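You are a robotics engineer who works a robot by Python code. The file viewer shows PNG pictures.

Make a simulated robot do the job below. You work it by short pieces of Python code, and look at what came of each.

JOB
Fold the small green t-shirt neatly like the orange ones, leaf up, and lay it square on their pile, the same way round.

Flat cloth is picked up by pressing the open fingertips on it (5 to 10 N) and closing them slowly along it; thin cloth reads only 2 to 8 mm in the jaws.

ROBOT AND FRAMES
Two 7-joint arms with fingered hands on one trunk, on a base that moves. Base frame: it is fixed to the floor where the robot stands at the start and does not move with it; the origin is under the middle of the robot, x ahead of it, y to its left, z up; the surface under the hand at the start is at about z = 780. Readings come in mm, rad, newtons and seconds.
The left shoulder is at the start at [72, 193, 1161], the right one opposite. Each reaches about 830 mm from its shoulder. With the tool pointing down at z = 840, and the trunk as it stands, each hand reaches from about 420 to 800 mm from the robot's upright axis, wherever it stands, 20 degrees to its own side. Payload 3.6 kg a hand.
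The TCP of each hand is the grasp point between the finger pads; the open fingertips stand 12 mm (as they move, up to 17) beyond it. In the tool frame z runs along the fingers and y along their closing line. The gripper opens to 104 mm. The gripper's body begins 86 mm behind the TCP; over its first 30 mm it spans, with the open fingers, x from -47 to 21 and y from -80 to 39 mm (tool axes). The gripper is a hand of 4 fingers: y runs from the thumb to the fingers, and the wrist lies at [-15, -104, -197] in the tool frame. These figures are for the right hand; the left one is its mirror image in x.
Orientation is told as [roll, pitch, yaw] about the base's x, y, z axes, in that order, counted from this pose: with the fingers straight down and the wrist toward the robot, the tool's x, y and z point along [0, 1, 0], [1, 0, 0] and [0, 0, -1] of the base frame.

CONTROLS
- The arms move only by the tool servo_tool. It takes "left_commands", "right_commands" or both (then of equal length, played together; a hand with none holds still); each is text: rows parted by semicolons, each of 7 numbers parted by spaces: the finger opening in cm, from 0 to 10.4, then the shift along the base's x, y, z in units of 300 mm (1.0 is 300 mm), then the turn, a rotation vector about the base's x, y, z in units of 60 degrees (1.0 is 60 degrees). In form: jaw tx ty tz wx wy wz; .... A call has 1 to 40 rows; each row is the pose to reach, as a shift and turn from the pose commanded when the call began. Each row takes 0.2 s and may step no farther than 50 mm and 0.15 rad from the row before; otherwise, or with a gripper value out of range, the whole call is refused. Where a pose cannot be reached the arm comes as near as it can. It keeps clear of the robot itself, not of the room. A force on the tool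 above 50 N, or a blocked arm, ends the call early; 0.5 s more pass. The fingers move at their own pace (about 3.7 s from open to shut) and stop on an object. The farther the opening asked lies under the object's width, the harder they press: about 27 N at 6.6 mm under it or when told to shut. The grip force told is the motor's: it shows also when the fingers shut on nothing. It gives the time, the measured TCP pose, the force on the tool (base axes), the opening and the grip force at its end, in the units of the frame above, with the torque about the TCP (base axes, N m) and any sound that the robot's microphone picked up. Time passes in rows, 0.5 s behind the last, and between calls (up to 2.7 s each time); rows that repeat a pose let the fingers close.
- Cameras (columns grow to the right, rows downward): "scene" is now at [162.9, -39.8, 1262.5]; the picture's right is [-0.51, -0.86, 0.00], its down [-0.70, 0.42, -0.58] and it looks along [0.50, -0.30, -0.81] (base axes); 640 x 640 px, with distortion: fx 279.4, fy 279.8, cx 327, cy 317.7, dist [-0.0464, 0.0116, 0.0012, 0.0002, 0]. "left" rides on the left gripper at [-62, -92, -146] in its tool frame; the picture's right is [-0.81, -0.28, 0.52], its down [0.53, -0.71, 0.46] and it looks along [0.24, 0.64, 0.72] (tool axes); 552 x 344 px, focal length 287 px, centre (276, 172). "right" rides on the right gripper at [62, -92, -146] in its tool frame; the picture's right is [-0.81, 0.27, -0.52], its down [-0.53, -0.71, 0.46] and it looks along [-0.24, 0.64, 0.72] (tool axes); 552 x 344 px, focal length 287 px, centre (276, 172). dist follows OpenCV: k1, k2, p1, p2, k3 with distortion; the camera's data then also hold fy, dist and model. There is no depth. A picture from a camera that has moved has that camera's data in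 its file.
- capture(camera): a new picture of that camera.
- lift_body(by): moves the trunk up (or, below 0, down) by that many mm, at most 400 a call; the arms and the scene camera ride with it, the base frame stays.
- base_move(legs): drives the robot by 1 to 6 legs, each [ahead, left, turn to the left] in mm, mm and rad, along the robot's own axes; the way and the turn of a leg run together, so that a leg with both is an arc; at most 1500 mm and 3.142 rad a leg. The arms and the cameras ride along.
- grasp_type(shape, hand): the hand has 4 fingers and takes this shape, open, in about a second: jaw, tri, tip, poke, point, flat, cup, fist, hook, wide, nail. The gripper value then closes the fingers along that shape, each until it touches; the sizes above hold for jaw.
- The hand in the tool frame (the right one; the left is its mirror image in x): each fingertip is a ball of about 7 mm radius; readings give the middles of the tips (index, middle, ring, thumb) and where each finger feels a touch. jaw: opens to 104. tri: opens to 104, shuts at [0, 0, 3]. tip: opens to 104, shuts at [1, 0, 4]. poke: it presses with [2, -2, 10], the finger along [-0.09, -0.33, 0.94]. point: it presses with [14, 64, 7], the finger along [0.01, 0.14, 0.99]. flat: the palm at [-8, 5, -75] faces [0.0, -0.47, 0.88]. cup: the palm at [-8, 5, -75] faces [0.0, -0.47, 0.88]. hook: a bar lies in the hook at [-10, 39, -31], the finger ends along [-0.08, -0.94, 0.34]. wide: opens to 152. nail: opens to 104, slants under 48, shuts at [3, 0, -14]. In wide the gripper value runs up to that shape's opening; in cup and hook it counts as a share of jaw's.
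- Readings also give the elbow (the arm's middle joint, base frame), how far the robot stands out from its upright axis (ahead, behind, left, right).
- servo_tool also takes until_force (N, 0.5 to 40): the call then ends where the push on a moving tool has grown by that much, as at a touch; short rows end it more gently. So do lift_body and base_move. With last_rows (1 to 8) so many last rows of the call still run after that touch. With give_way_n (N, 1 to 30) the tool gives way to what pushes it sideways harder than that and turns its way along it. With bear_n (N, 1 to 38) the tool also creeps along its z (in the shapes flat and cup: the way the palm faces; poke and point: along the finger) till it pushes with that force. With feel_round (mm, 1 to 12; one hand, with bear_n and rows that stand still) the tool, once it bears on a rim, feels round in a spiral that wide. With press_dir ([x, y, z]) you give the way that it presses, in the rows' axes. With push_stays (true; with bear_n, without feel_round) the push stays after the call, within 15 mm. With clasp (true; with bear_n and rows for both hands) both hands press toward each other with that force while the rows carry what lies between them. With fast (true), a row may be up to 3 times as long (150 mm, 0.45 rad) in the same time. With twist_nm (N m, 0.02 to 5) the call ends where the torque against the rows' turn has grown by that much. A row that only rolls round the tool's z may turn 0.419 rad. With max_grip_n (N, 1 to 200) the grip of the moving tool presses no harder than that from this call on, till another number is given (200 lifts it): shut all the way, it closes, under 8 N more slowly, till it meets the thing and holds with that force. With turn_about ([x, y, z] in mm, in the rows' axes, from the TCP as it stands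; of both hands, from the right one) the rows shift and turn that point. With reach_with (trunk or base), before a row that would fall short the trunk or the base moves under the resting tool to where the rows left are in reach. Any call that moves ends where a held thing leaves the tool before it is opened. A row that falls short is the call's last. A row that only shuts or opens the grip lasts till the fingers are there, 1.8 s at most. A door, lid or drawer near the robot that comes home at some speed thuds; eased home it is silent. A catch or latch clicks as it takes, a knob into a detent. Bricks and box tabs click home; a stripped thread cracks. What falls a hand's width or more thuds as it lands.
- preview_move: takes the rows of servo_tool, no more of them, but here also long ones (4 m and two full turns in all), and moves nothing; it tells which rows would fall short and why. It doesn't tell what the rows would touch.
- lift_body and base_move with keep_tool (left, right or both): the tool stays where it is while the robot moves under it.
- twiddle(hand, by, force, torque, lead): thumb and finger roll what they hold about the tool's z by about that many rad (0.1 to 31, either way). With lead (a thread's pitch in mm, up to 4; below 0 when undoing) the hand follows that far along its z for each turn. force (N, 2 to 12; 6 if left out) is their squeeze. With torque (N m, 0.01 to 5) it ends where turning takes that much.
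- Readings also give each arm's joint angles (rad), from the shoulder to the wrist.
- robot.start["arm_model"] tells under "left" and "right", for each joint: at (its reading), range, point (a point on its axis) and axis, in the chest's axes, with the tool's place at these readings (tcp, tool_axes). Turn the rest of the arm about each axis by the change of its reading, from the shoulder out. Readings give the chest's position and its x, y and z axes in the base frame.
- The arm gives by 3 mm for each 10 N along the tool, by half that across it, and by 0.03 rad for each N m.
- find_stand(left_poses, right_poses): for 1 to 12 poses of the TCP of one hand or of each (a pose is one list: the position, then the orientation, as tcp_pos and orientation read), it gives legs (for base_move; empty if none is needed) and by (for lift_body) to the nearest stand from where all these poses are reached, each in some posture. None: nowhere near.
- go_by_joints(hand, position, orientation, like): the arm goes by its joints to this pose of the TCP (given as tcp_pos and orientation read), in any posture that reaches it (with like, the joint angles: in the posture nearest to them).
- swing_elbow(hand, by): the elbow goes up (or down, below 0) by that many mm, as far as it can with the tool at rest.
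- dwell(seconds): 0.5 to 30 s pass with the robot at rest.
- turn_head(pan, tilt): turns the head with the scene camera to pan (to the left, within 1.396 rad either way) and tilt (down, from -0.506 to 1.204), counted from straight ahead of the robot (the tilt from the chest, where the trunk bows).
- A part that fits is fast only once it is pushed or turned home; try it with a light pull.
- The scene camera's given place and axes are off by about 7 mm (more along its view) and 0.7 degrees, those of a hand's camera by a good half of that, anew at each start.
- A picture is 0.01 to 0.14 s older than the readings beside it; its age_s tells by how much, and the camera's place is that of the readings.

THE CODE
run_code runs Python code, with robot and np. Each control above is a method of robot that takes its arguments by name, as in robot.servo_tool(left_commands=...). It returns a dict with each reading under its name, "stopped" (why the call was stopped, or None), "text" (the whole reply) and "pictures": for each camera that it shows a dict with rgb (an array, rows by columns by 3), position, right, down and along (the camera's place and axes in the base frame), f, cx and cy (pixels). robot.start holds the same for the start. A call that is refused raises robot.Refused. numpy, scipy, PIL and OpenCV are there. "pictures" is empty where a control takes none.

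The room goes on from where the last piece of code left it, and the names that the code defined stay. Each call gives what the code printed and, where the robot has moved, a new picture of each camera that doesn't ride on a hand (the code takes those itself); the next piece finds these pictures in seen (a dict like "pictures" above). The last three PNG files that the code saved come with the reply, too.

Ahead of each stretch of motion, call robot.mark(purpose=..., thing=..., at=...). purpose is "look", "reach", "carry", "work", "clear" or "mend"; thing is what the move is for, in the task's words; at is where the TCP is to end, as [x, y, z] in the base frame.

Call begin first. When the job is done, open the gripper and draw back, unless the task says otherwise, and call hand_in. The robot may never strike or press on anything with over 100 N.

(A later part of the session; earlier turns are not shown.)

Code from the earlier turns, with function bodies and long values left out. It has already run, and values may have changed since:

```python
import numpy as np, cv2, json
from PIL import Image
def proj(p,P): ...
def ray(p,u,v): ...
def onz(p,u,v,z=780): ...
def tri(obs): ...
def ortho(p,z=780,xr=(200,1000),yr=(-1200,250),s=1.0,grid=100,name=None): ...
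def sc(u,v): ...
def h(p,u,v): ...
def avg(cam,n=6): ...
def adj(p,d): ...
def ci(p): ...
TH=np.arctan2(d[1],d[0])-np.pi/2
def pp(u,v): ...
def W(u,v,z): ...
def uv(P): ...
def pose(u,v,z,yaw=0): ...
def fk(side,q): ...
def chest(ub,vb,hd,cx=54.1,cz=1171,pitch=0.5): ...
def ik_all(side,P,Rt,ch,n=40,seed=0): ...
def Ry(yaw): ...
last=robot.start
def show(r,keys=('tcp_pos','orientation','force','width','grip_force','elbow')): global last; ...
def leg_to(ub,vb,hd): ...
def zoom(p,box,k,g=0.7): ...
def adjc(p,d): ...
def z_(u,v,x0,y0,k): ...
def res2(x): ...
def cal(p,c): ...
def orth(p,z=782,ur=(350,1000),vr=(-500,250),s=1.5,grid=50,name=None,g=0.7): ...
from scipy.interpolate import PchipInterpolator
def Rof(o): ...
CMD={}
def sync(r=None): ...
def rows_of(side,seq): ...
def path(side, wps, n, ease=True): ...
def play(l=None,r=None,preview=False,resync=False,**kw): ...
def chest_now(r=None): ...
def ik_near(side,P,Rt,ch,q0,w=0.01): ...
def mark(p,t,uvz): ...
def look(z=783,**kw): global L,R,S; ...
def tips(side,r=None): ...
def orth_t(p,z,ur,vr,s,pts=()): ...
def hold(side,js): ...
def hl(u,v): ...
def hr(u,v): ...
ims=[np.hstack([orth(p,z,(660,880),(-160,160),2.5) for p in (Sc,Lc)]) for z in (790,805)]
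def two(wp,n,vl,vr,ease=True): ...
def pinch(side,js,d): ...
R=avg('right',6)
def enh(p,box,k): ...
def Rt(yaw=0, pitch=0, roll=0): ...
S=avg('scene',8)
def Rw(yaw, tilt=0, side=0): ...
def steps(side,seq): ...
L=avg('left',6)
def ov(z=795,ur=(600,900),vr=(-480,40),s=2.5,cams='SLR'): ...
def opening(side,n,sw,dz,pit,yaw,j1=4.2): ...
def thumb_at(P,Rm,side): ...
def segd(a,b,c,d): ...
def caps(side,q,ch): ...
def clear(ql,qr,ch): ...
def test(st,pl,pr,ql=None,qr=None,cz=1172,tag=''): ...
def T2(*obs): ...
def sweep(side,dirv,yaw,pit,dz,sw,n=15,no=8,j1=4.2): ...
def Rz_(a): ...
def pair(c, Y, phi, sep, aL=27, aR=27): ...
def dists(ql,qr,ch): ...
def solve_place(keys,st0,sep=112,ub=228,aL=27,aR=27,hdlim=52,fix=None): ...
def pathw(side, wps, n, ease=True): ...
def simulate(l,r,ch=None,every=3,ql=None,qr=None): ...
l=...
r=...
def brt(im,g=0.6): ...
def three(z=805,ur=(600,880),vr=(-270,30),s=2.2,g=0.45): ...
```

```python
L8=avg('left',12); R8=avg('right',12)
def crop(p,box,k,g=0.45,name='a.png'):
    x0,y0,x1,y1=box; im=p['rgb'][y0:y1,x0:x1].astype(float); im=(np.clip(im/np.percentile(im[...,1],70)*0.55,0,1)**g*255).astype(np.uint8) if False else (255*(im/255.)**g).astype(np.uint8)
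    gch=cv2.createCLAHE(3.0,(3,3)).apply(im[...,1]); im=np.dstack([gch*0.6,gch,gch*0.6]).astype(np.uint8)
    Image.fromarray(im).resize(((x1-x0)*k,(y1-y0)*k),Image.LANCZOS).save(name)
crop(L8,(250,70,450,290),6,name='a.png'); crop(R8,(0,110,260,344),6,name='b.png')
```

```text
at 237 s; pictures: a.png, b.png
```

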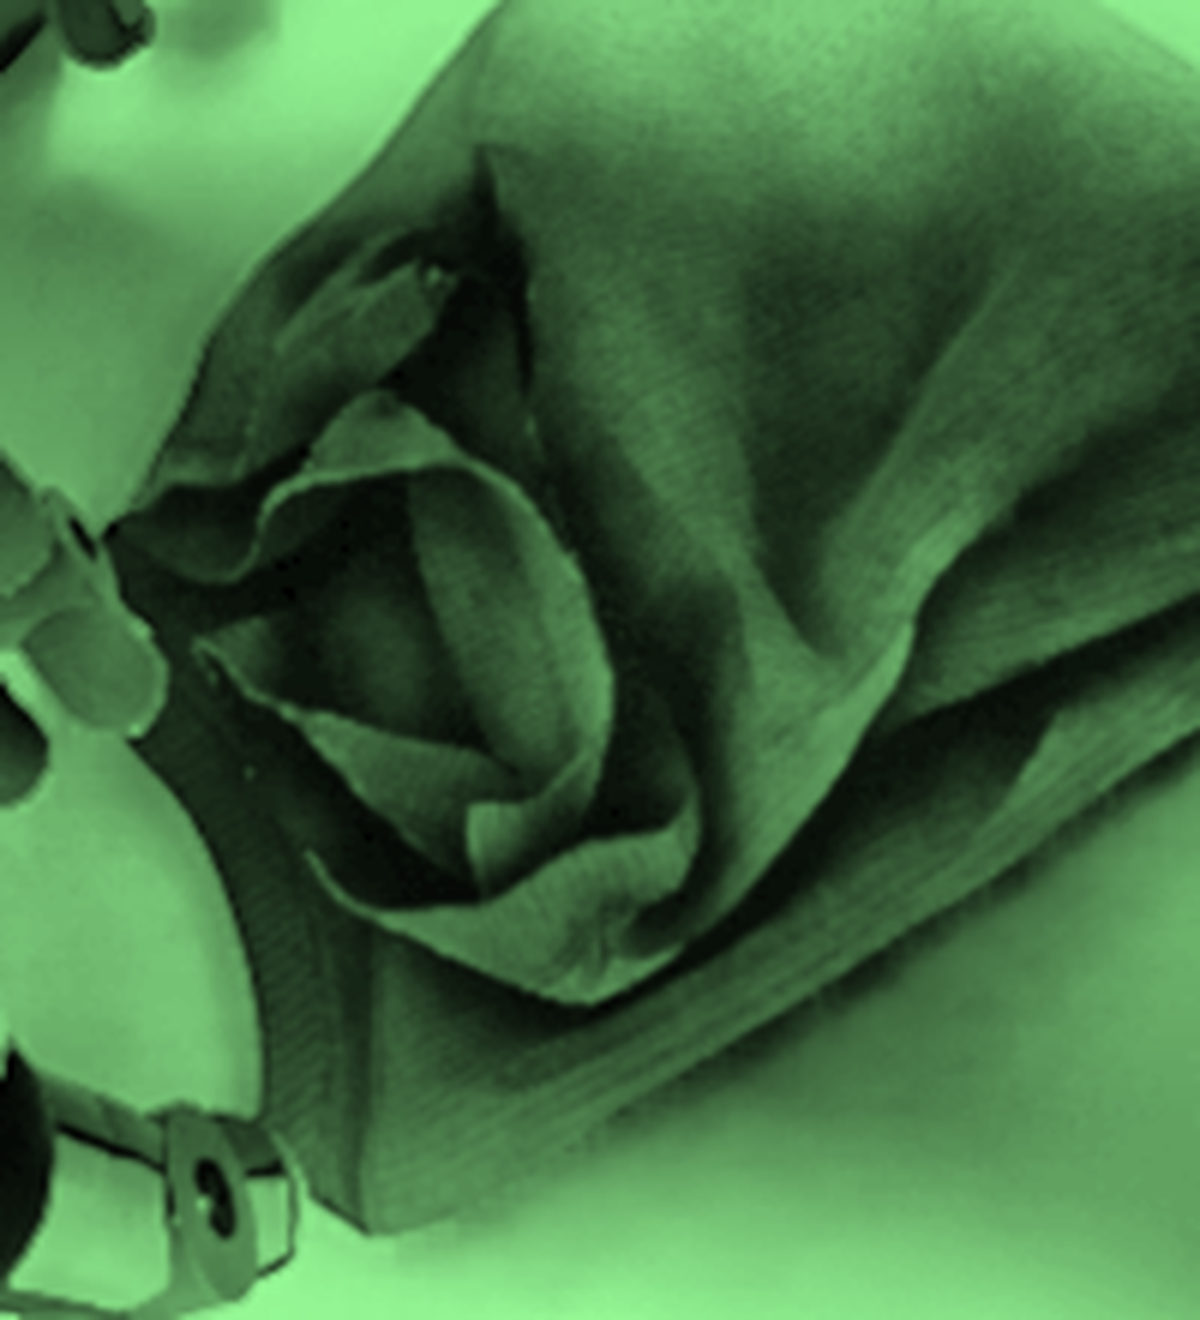

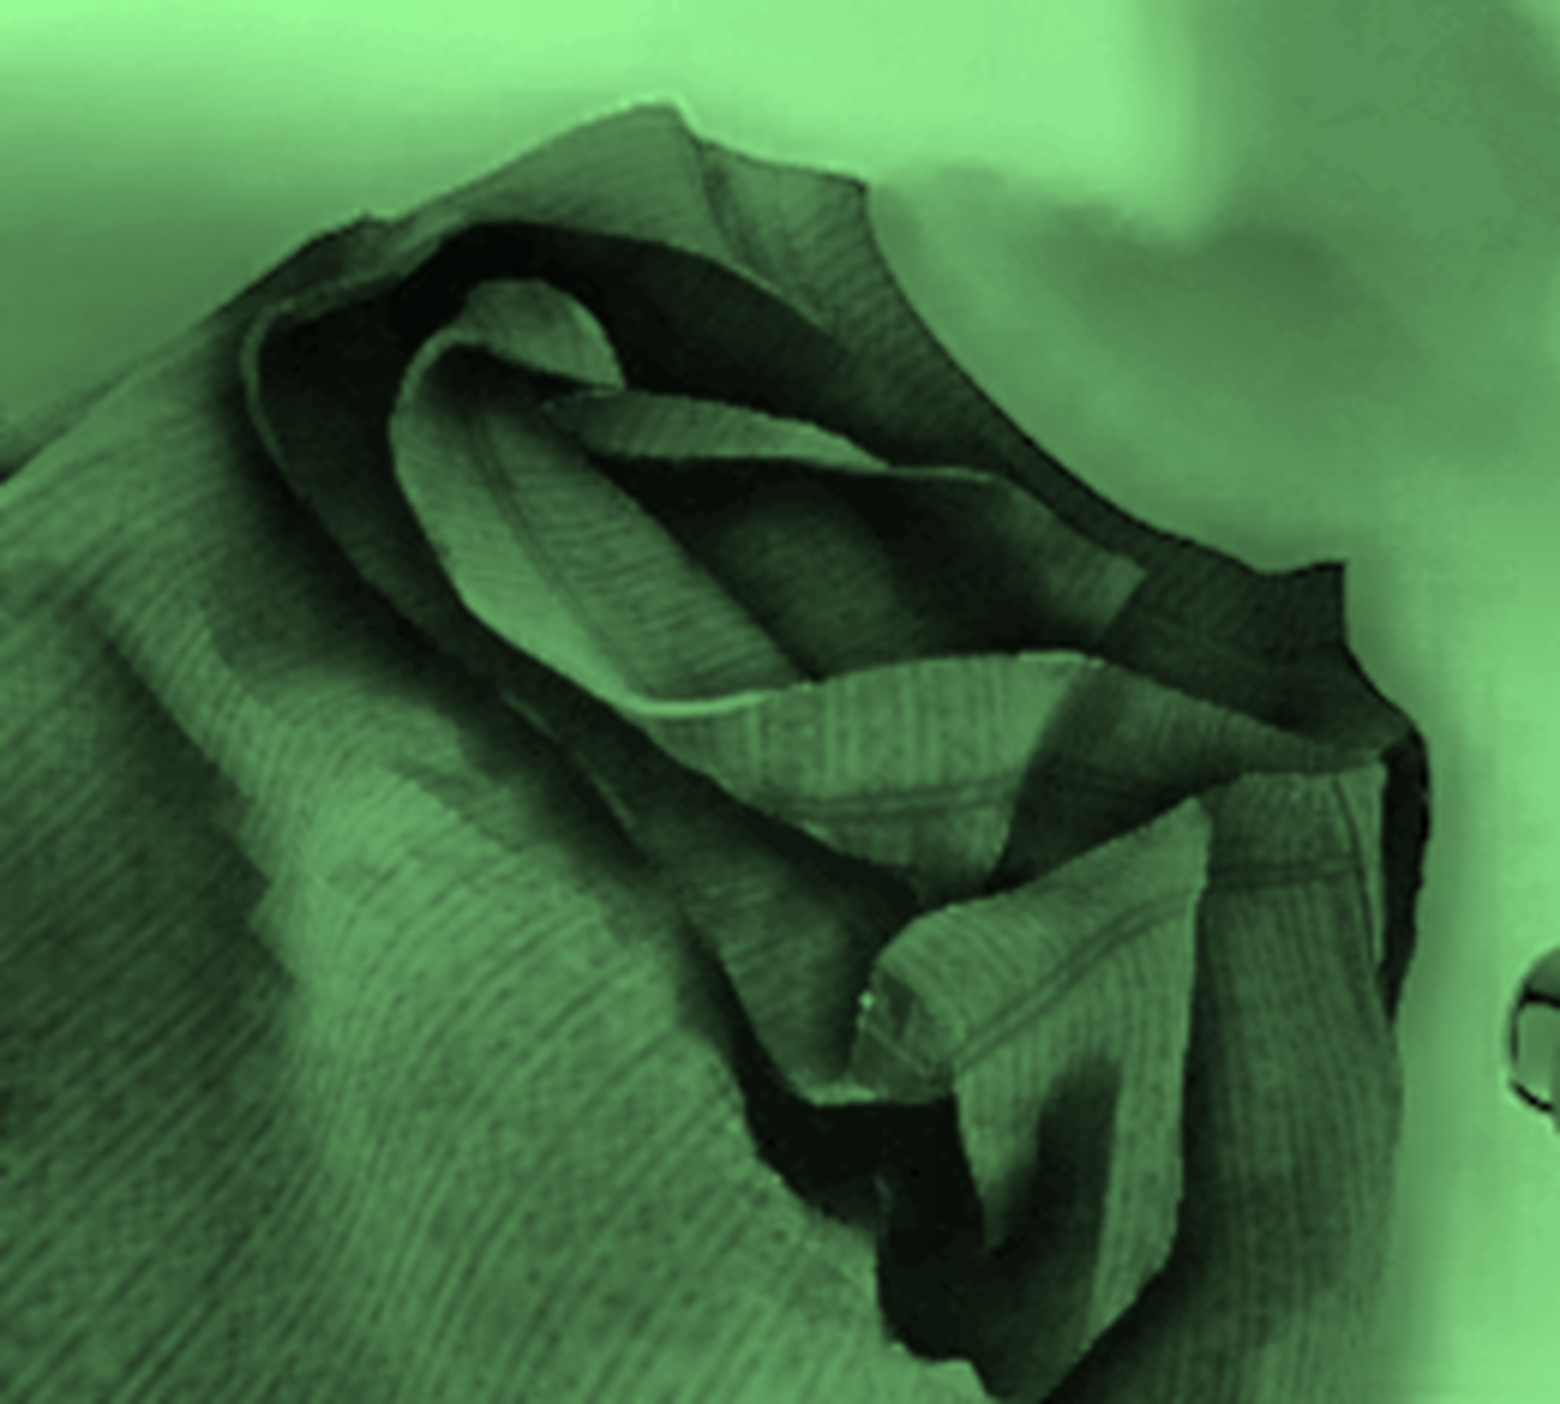

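```python
Lc,Rc_,Sc=cal(L8,'left'),cal(R8,'right'),cal(S,'scene')
lp=lambda x,y:(Lc,250+x/6-0.5,70+y/6-0.5); rp=lambda x,y:(Rc_,x/6-0.5,110+y/6-0.5)
for n_,a,b in [('flap tip',(200,645),(1143,570)),('inner loop',(470,805),(625,385)),('back kink',(275,495),(1090,658)),('far corner',(105,535),(1385,760)),('pleat tip',(440,275),(865,995)),('back bend',(440,460),(650,710)),('near shoulder',(365,1232),(665,100)),('near neck',(262,1115),(862,182)),('outer near',(690,800),(255,340)),('back edge',(612,690),(400,450))]:
    print(n_,T2(lp(*a),rp(*b)))
# silhouette corners of the fold edge, left hand camera against scene camera
print('fold near',T2((Lc,911/1.75,243/1.75),(Sc,801/2,715/2)),'fold far',T2((Lc,650/1.75,66/1.75),(Sc,905/2,577/2)))
```

```text
flap tip (array([764.1, -48.8, 815. ]), array([1.5, 1.5]))
inner loop (array([699.5, -63.9, 817.9]), array([1.3, 1.3]))
back kink (array([761.9, -75.8, 832.8]), array([2.8, 2.8]))
far corner (array([809.6, -49.3, 806.3]), array([0.1, 0.1]))
pleat tip (array([ 760.1, -121.6,  841.8]), array([0.5, 0.5]))
back bend (array([ 730. , -102. ,  840.2]), array([3.8, 3.8]))
near shoulder (array([671.1,  -7.5, 797.1]), array([1., 1.]))
near neck (array([698.5,  -3.4, 797.3]), array([2.6, 2.6]))
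outer near (array([671.5, -85.6, 826. ]), array([2., 2.]))
back edge (array([690.4, -89.8, 828.8]), array([1.6, 1.6]))
fold near (array([ 633.9, -207.1,  796.1]), array([0.5, 0.5])) fold far (array([ 820.5, -234.6,  817.4]), array([1.7, 1.7]))
at 237 s; pictures: none, as the robot has not moved
```

```python
mark('work','green t-shirt (smooth the turned-back hem)',(738,-25,830))
Rr_=Rt(84,18); ta=lambda P:thumb_at(P,Rr_,'right')
r=pathw('right',[(0,(0,0,0),(90,5,0),4.8),(0.3,ta((740,-160,858)),(84,18,0),4.8),(0.43,ta((736,-158,822)),(84,18,0),4.8),(0.66,ta((738,-105,816)),(84,18,0),4.8),(0.88,ta((741,-55,812)),(84,18,0),4.8),(1,ta((748,-48,845)),(84,18,0),4.8)],27,ease=False)
l=pathw('left',[(0,(0,0,0),(-15,0,0),4.8),(0.4,(598,-20,895),(8,0,0),5.0),(1,(596,-20,895),(18,0,0),5.0)],27,ease=False)
print(steps('left',l),steps('right',r)); simulate(l,r,every=4)
```

```text
(np.float64(8.88861946309919), 0.047486790930394915) (np.float64(17.305435180748322), 0.04686185091297691)
0 0.0 [ 1.7  1.  -1.3  2.1  0.9 -1.1  0.7] 0.0 [ 1.9  0.4 -1.5  1.1  1.9 -0.8 -0.7] arm-arm 77 fing/fing vl 264 vr -506 umax 868 zmin 982
4 0.0 [ 1.6  1.  -1.3  2.3  0.8 -1.2  1. ] 0.0 [ 1.8  0.6 -1.6  1.5  1.8 -0.6 -0.6] arm-arm 91 fing/fing vl 270 vr -584 umax 815 zmin 961
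8 0.0 [ 1.6  1.1 -1.3  2.4  0.7 -1.3  1.2] 0.0 [ 1.8  0.7 -1.6  1.6  1.8 -0.5 -0.5] arm-arm 108 fing/fing vl 272 vr -601 umax 794 zmin 939
12 0.0 [ 1.6  1.  -1.3  2.4  0.7 -1.4  1.3] 0.0 [ 1.7  0.6 -1.6  1.6  1.8 -0.4 -0.6] arm-arm 112 fing/fing vl 270 vr -590 umax 792 zmin 909
16 0.0 [ 1.6  1.  -1.3  2.4  0.7 -1.5  1.3] 0.0 [ 1.7  0.5 -1.6  1.5  1.7 -0.4 -0.5] arm-arm 95 fing/fing vl 267 vr -554 umax 794 zmin 905
20 0.0 [ 1.6  1.  -1.3  2.4  0.6 -1.5  1.4] 0.0 [ 1.7  0.4 -1.6  1.3  1.7 -0.4 -0.5] arm-arm 80 fing/palm vl 265 vr -516 umax 795 zmin 902
24 0.0 [ 1.6  1.  -1.3  2.4  0.6 -1.5  1.4] 0.0 [ 1.7  0.3 -1.6  1.3  1.7 -0.4 -0.5] arm-arm 76 fing/palm vl 264 vr -494 umax 799 zmin 907
26 0.0 [ 1.6  1.  -1.3  2.4  0.6 -1.5  1.4] 0.0 [ 1.8  0.3 -1.6  1.3  1.7 -0.5 -0.5] arm-arm 81 fing/palm vl 263 vr -494 umax 804 zmin 934
at 237 s; pictures: none, as the robot has not moved
```

```python
r=pathw('right',[(0,(0,0,0),(90,5,0),4.8),(0.28,ta((744,-190,856)),(84,18,0),4.8),(0.38,ta((736,-186,832)),(84,18,0),4.8),(0.5,ta((736,-150,819)),(84,18,0),4.8),(0.68,ta((738,-105,815)),(84,18,0),4.8),(0.89,ta((741,-55,812)),(84,18,0),4.8),(1,ta((750,-50,848)),(84,18,0),4.8)],27,ease=False)
print(steps('right',r))
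res=play(l,r,resync=True); look(); three()
```

```text
(np.float64(22.54237097496235), 0.05013128356673541)
t 243.2 stopped None
left uvz [596.1 -19.2 894.3] ori [-0.005, -0.003, 0.07] F [-0.6, -0.5, 0.1] w 48.7 g 0.0 elb [ 340.  210. 1081.] q [1.6, 0.993, -1.351, 2.407, 0.63, -1.532, 1.419]
right uvz [753.1 -20.3 861.1] ori [0.0, -0.305, 1.225] F [0.1, 0.7, -0.2] w 47.8 g 0.0 elb [ 634. -438. 1076.] q [1.784, 0.321, -1.592, 1.276, 1.747, -0.483, -0.496]
robot x, y, heading [139.2, -320.7, 0.023]; stands out [640.0, 260.0, 500.0, 330.0]; chest position [194.5, -320.1, 1172.2];
at 243 s; pictures: scene, s.png, a.png, h.png
```

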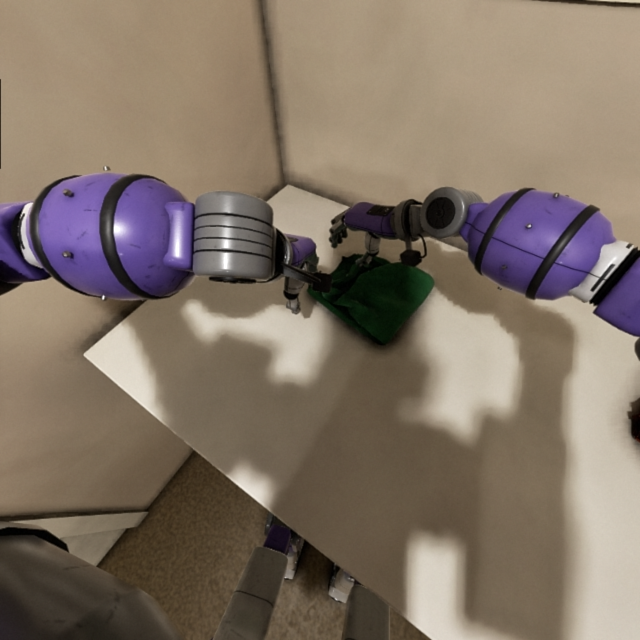

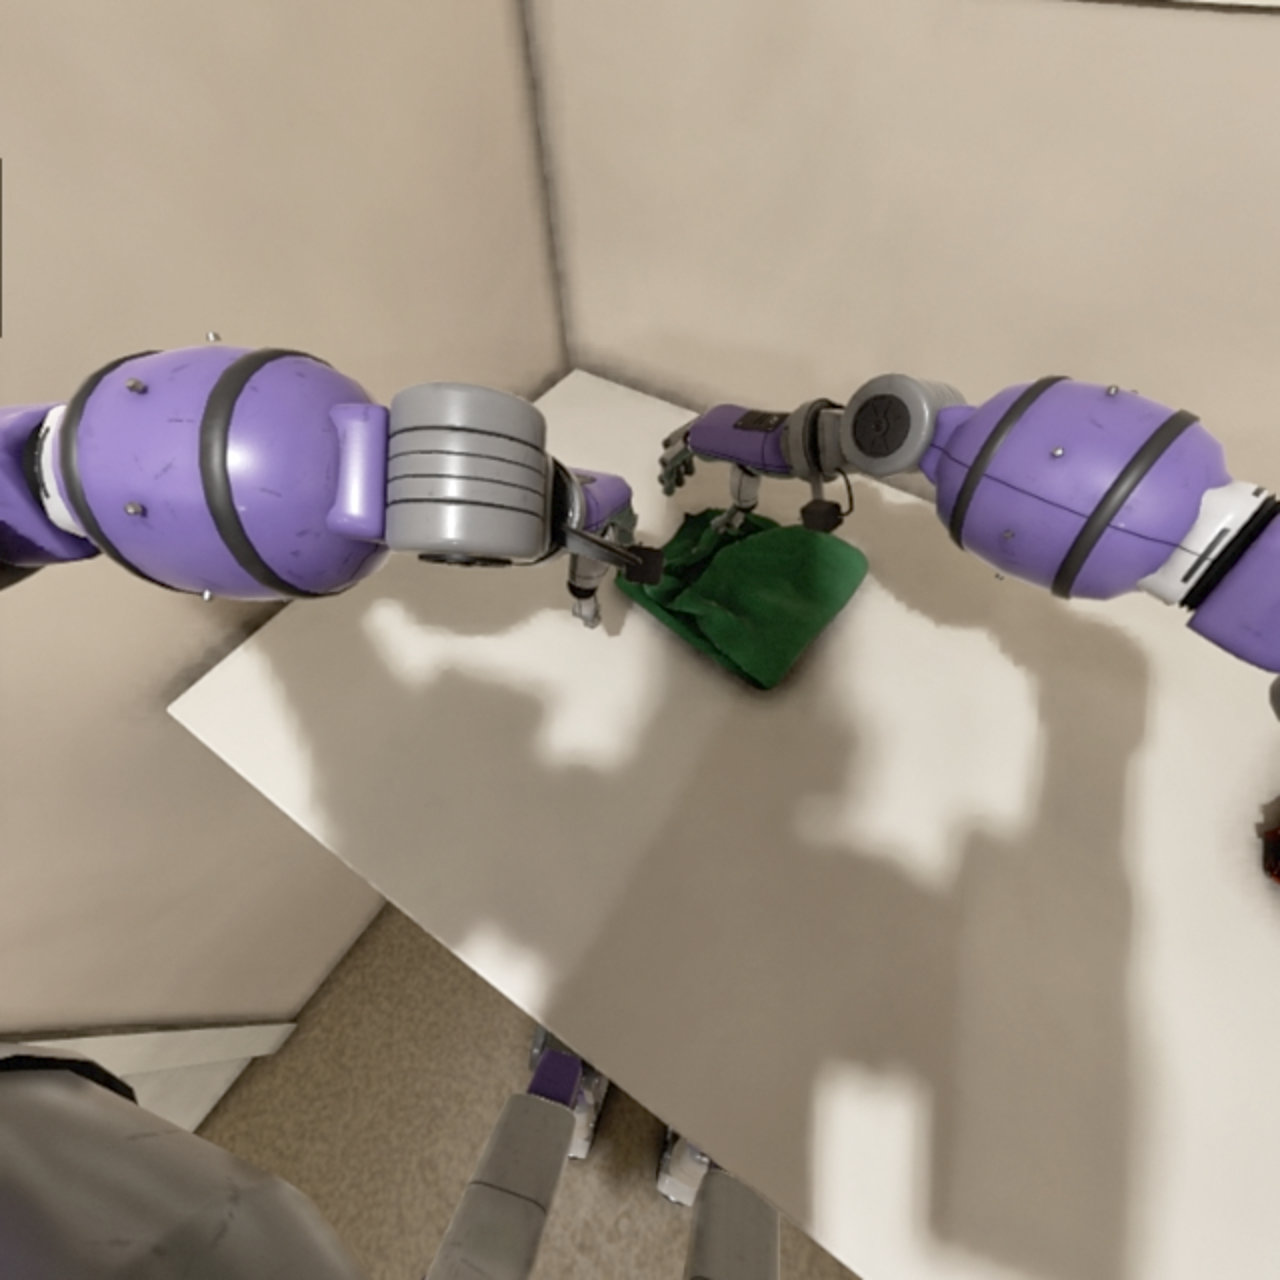

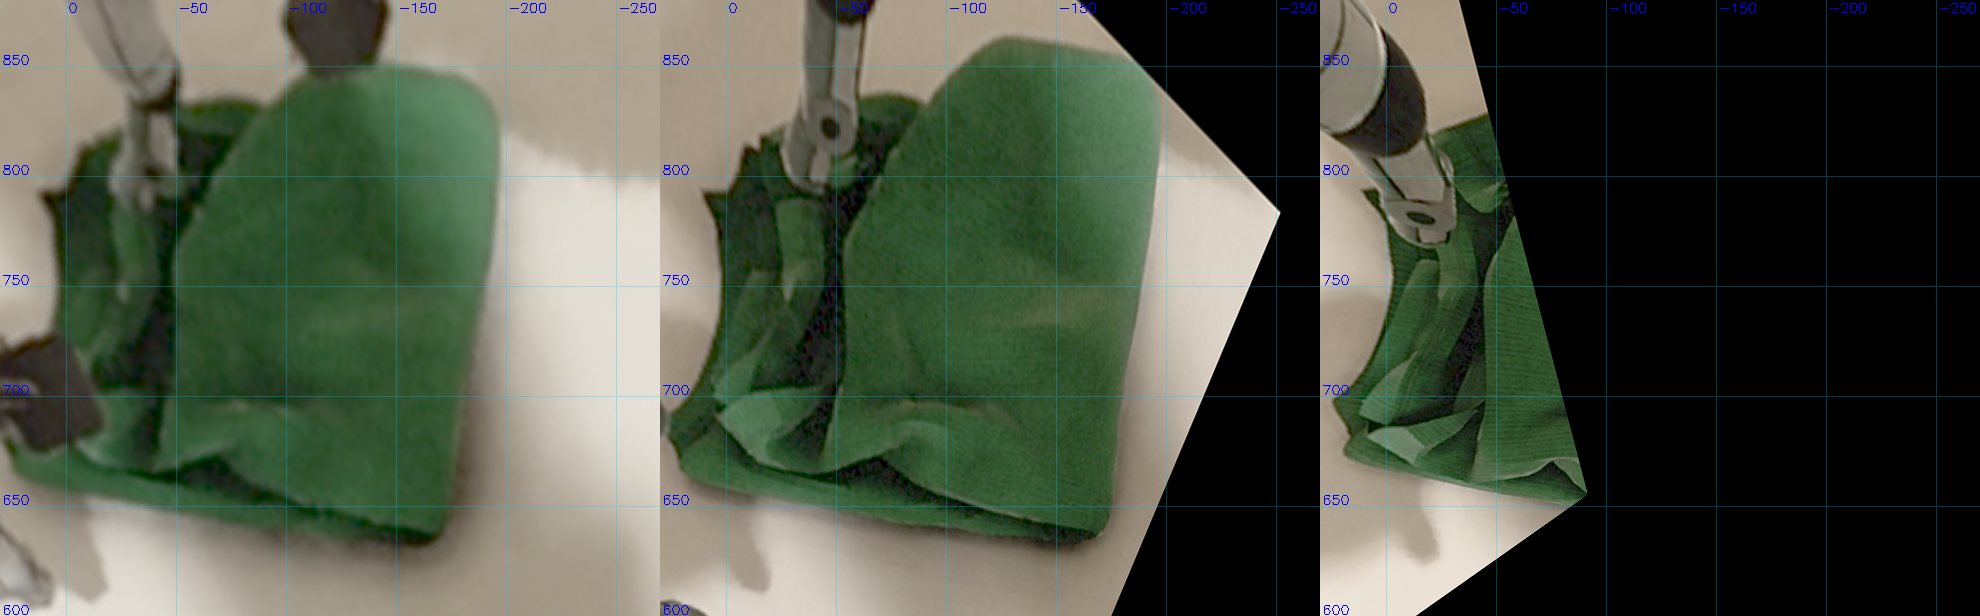

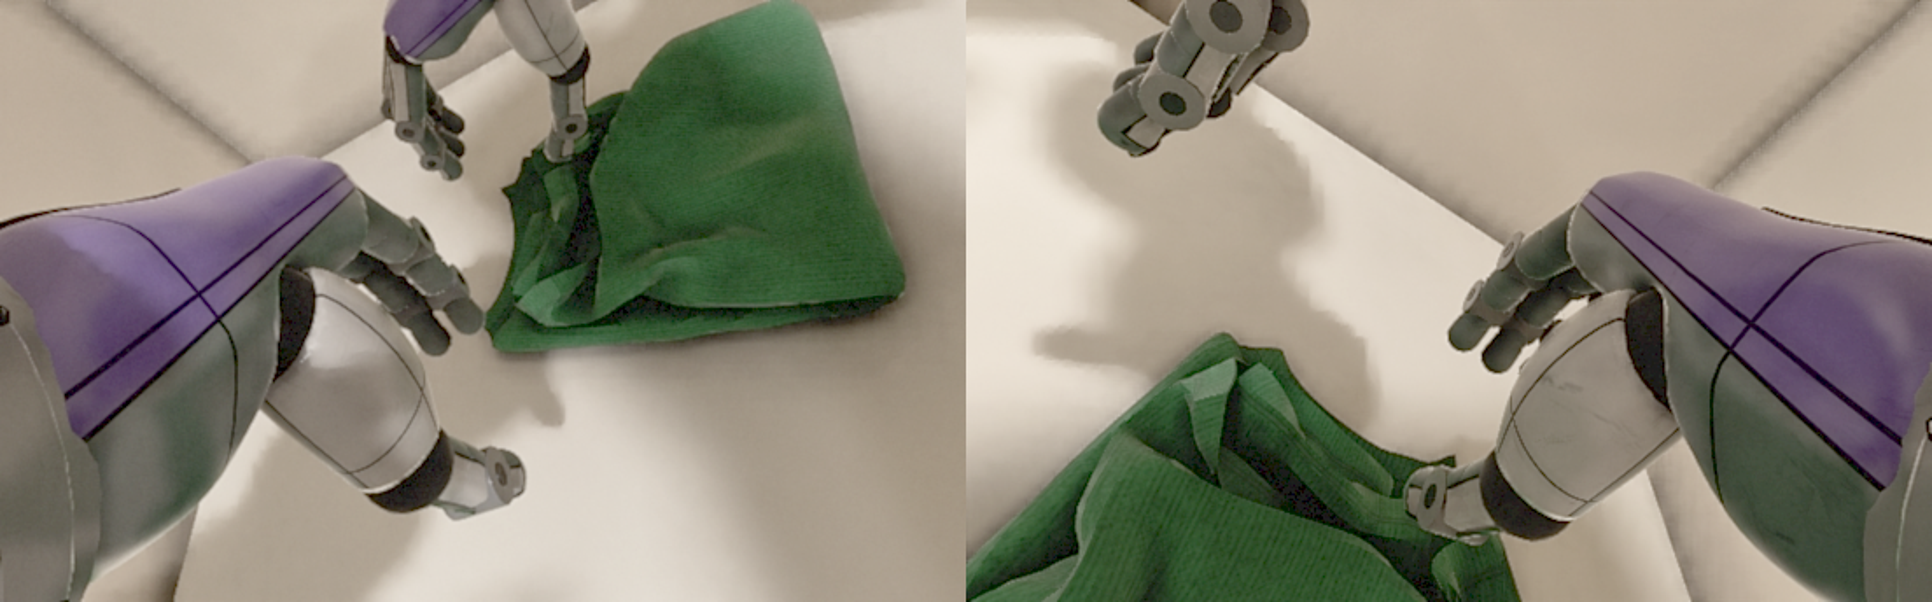

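```python
mark('reach','green t-shirt (collar end of the folded packet)',(743,-24,818))
l=pathw('left',[(0,(0,0,0),(18,0,0),5.0),(0.65,(674,-12,868),(54,0,-9),4.8),(1,(687,-12,822),(64,0,-10),4.6)],13)
r=pathw('right',[(0,(0,0,0),(84,18,0),4.8),(0.6,(798,-32,856),(91,3,3),4.6),(1,(799,-36,822),(92,0,3),4.6)],13)
print(steps('left',l),steps('right',r)); simulate(l,r,every=3); play(l,r,preview=True)
```

```text
(np.float64(12.152101485217598), 0.09279455090903994) (np.float64(8.115944747064773), 0.04821086902657096)
0 0.0 [ 1.6  1.  -1.3  2.4  0.6 -1.6  1.5] 0.0 [ 1.8  0.3 -1.6  1.2  1.8 -0.5 -0.6] arm-arm 85 fing/palm vl 261 vr -493 umax 816 zmin 940
3 0.0 [ 1.6  0.9 -1.3  2.3  0.6 -1.7  1.7] 0.0 [ 1.8  0.2 -1.5  1.   1.9 -0.8 -0.8] arm-arm 80 cam/cam vl 245 vr -493 umax 853 zmin 951
6 0.0 [ 1.6  0.7 -1.3  2.1  0.5 -1.7  1.9] 0.0 [ 1.8  0.  -1.5  0.7  2.  -1.  -0.9] arm-arm 47 cam/cam vl 223 vr -493 umax 879 zmin 956
9 0.0 [ 1.5  0.7 -1.3  2.   0.5 -1.8  2. ] 0.0 [ 1.8 -0.  -1.5  0.5  2.  -1.  -1. ] arm-arm 18 cam/cam vl 204 vr -493 umax 882 zmin 946
12 0.0 [ 1.5  0.6 -1.3  1.9  0.4 -1.8  2.1] 0.0 [ 1.8 -0.1 -1.5  0.4  2.  -1.  -1.1] arm-arm 4 cam/cam vl 193 vr -493 umax 883 zmin 922
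every row is in reach
left fingertips at the last pose, as now bent (base frame): [[689.0, -157.0, 819.0], [676.0, -146.0, 817.0], [663.0, -135.0, 818.0], [643.0, -201.0, 819.0]]
right fingertips at the last pose, as now bent (base frame): [[767.0, -195.0, 819.0], [784.0, -199.0, 818.0], [801.0, -202.0, 821.0], [760.0, -258.0, 819.0]]
at 243 s; pictures: scene
```

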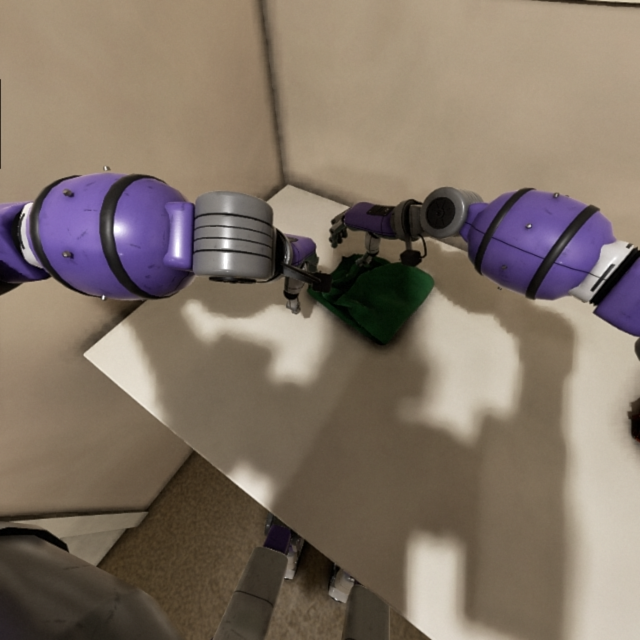

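```python
for st in [(212,-278,15.2),(215,-260,26),(222,-250,30)]:
    test(st,((687,-12,793),Rt(62,0,-10)),((799,-36,793),Rt(95,0,4)),None,np.array(last['right_joint angles']),tag='pinch')
    test(st,((675,-110,920),Rt(60,15,-10)),((787,-130,920),Rt(93,15,4)),None,np.array(last['right_joint angles']),tag='  mid')
im=brt(S['rgb'],0.65).copy(); im=cv2.resize(im,None,fx=6,fy=6,interpolation=cv2.INTER_CUBIC)
for s,m in(('left',-1),('right',1)):
    p,Rm=CMD[s]
    for x_,col in((62,(255,0,0)),(80,(255,255,0)),(100,(0,0,255))):
        for y_,z_2 in((-92,-146),(-104,-162)):
            q=proj(cal(S,'scene'),(p+Rm@np.array([m*x_,y_,z_2]))[None])[0]; cv2.circle(im,(int(q[0]*6+3),int(q[1]*6+3)),4,col,-1)
Image.fromarray(im[1100:1950,1550:2800]).save('a.png')
```

```text
pinch (212, -278, 15.2) L 0.0 [ 1.3  0.6 -1.2  1.9  0.3 -1.7  1.9] [388. 121. 974.] R 0.092 [ 1.8 -0.2 -1.4  0.2  2.  -1.  -1.2] [ 588. -289. 1073.] arm-arm 8 cam/cam vl 176 vr -493 umax 879 zmin 893
  mid (212, -278, 15.2) L 0.0 [ 2.1  0.3 -1.8  2.   0.8 -2.   2.5] [ 513.   61. 1150.] R 0.0 [ 1.8  0.5 -1.4  1.2  2.1 -0.9 -0.9] [ 633. -497. 1094.] arm-arm 38 cam/cam vl 116 vr -552 umax 879 zmin 997
pinch (215, -260, 26) L 0.0 [ 1.3  0.3 -1.2  1.7  0.2 -1.7  1.8] [376. 107. 964.] R 0.0 [ 1.7  0.4 -1.5  0.9  1.9 -0.9 -0.9] [ 658. -352. 1065.] arm-arm 17 cam/cam vl 162 vr -450 umax 892 zmin 893
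  mid (215, -260, 26) L 0.0 [ 2.   0.  -1.8  1.9  0.7 -2.   2.4] [ 484.   60. 1127.] R 0.0 [ 1.8  0.9 -1.4  1.5  2.1 -0.9 -0.9] [ 651. -512. 1103.] arm-arm 38 cam/cam vl 115 vr -567 umax 879 zmin 997
pinch (222, -250, 30) L 0.0 [ 1.3  0.2 -1.3  1.7  0.2 -1.7  1.8] [374. 105. 961.] R 0.0 [ 1.7  0.5 -1.5  1.1  1.9 -0.8 -0.8] [ 680. -367. 1070.] arm-arm 17 cam/cam vl 160 vr -429 umax 892 zmin 893
  mid (222, -250, 30) L 0.0 [ 2.  -0.1 -1.8  1.8  0.7 -2.   2.4] [ 480.   60. 1123.] R 0.0 [ 1.8  1.  -1.4  1.6  2.1 -0.8 -0.9] [ 659. -516. 1111.] arm-arm 38 cam/cam vl 115 vr -571 umax 879 zmin 997
at 243 s; pictures: a.png
```

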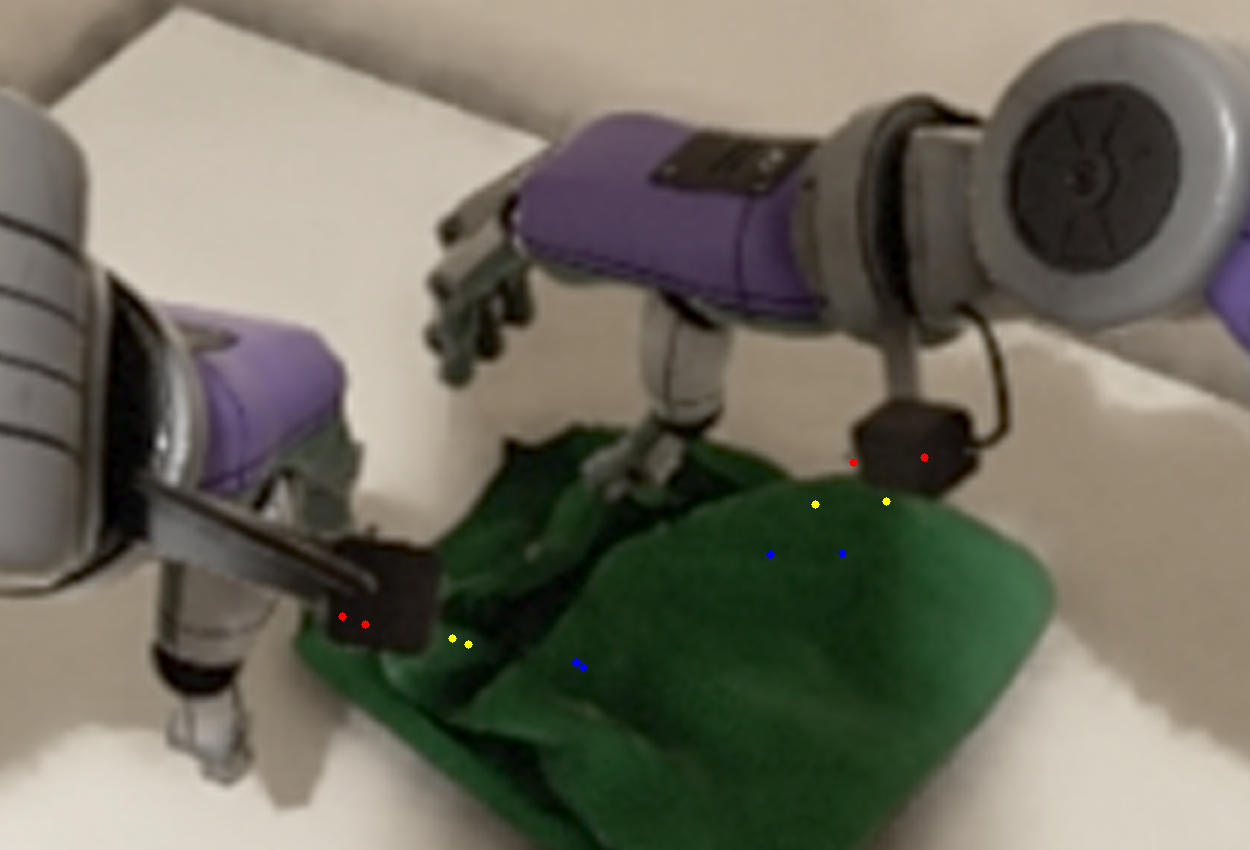

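```python
_caps=caps
def caps(side,q,ch):
    d=_caps(side,q,ch); c,Rc=ch; _,t,Rm=fk(side,q); t=Rc@t+c; Rm=Rc@Rm; m=1 if side=='right' else -1
    d['cam']=(t+Rm@np.array([m*58,-94,-149]),t+Rm@np.array([m*64,-104,-162]),18); return d
res=robot.base_move(legs=[leg_to(215,-260,26)],keep_tool='both'); show(res); sync()
def where():
    x,y,hd=last['robot x, y, heading']; print('base',uv(np.array([x,y,0])).round(),round(np.degrees(hd-TH),1))
where()
l=pathw('left',[(0,(0,0,0),(18,0,0),5.0),(0.65,(674,-12,868),(56,0,-7),4.8),(1,(687,-12,822),(66,0,-8),4.6)],13)
r=pathw('right',[(0,(0,0,0),(84,18,0),4.8),(0.6,(798,-32,856),(89,3,3),4.6),(1,(799,-36,822),(89,0,3),4.6)],13)
print(steps('left',l),steps('right',r)); simulate(l,r,every=6); play(l,r,preview=True)
```

```text
t 245.7 stopped None
left uvz [596.4 -19.7 894.3] ori [0.0, 0.0, 0.073] F [-0.2, -0.3, -0.2] w 48.7 g 0.1 elb [ 338.  205. 1061.] q [1.649, 0.679, -1.398, 2.281, 0.625, -1.587, 1.367]
right uvz [753.4 -20.7 860.8] ori [-0.002, -0.307, 1.223] F [0.0, 0.6, 0.2] w 47.8 g 0.0 elb [ 669. -445. 1099.] q [1.838, 0.67, -1.698, 1.555, 1.604, -0.356, -0.258]
robot x, y, heading [147.1, -306.1, 0.211]; stands out [640.0, 260.0, 430.0, 430.0]; chest position [200.9, -293.8, 1172.6]; 
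base [ 216. -262.    0.] 26.0
(np.float64(12.109441268892287), 0.09695120122957179) (np.float64(8.05077081738001), 0.04633357611339851)
0 0.0 [ 1.6  0.7 -1.4  2.2  0.6 -1.6  1.4] 0.0 [ 1.8  0.7 -1.7  1.5  1.7 -0.4 -0.3] arm-arm 84 fing/palm vl 256 vr -497 umax 815 zmin 940
6 0.0 [ 1.6  0.4 -1.3  1.9  0.5 -1.8  1.8] 0.0 [ 1.9  0.5 -1.6  1.2  1.9 -0.8 -0.6] arm-arm 69 cam/cam vl 207 vr -451 umax 875 zmin 956
12 0.0 [ 1.5  0.3 -1.4  1.7  0.4 -1.8  2. ] 0.0 [ 1.8  0.4 -1.6  1.1  1.9 -0.8 -0.7] arm-arm 26 cam/cam vl 173 vr -451 umax 877 zmin 924
every row is in reach
left fingertips at the last pose, as now bent (base frame): [[688.0, -156.0, 819.0], [675.0, -145.0, 817.0], [662.0, -134.0, 818.0], [644.0, -201.0, 819.0]]
right fingertips at the last pose, as now bent (base frame): [[769.0, -195.0, 818.0], [785.0, -199.0, 817.0], [802.0, -204.0, 821.0], [759.0, -258.0, 819.0]]
at 246 s; pictures: scene
```

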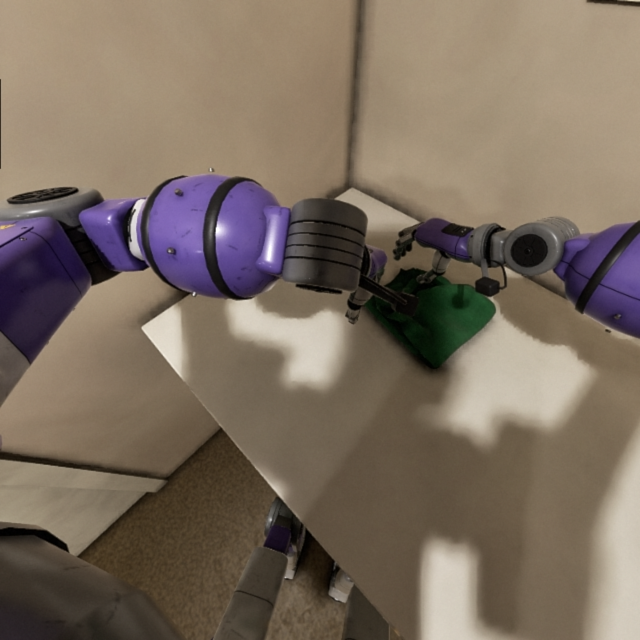

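```python
res=play(l,r,resync=True); look(); three()
a=orth_t(cal(L,'left'),805,(630,850),(-110,60),4,[*tips('left'),*tips('right')]); b=orth_t(cal(R,'right'),805,(630,850),(-110,60),4,[*tips('left'),*tips('right')])
Image.fromarray(brt(np.hstack([a,b]),0.7)).save('a.png')
```

```text
t 248.7 stopped None
left uvz [686.9 -11.7 821.8] ori [-0.136, 0.004, 0.909] F [-0.6, -0.8, 0.0] w 47.6 g 0.1 elb [ 404.  116. 1002.] q [1.497, 0.3, -1.36, 1.717, 0.387, -1.819, 1.963]
right uvz [798.9 -35.3 822.2] ori [0.054, -0.004, 1.309] F [0.2, 0.4, -0.2] w 46.4 g 0.0 elb [ 669. -375. 1088.] q [1.813, 0.445, -1.6, 1.066, 1.873, -0.808, -0.661]
robot x, y, heading [147.1, -306.0, 0.211]; stands out [680.0, 260.0, 320.0, 370.0]; chest position [200.7, -293.4, 1172.6];
at 249 s; pictures: scene, s.png, h.png, a.png
```

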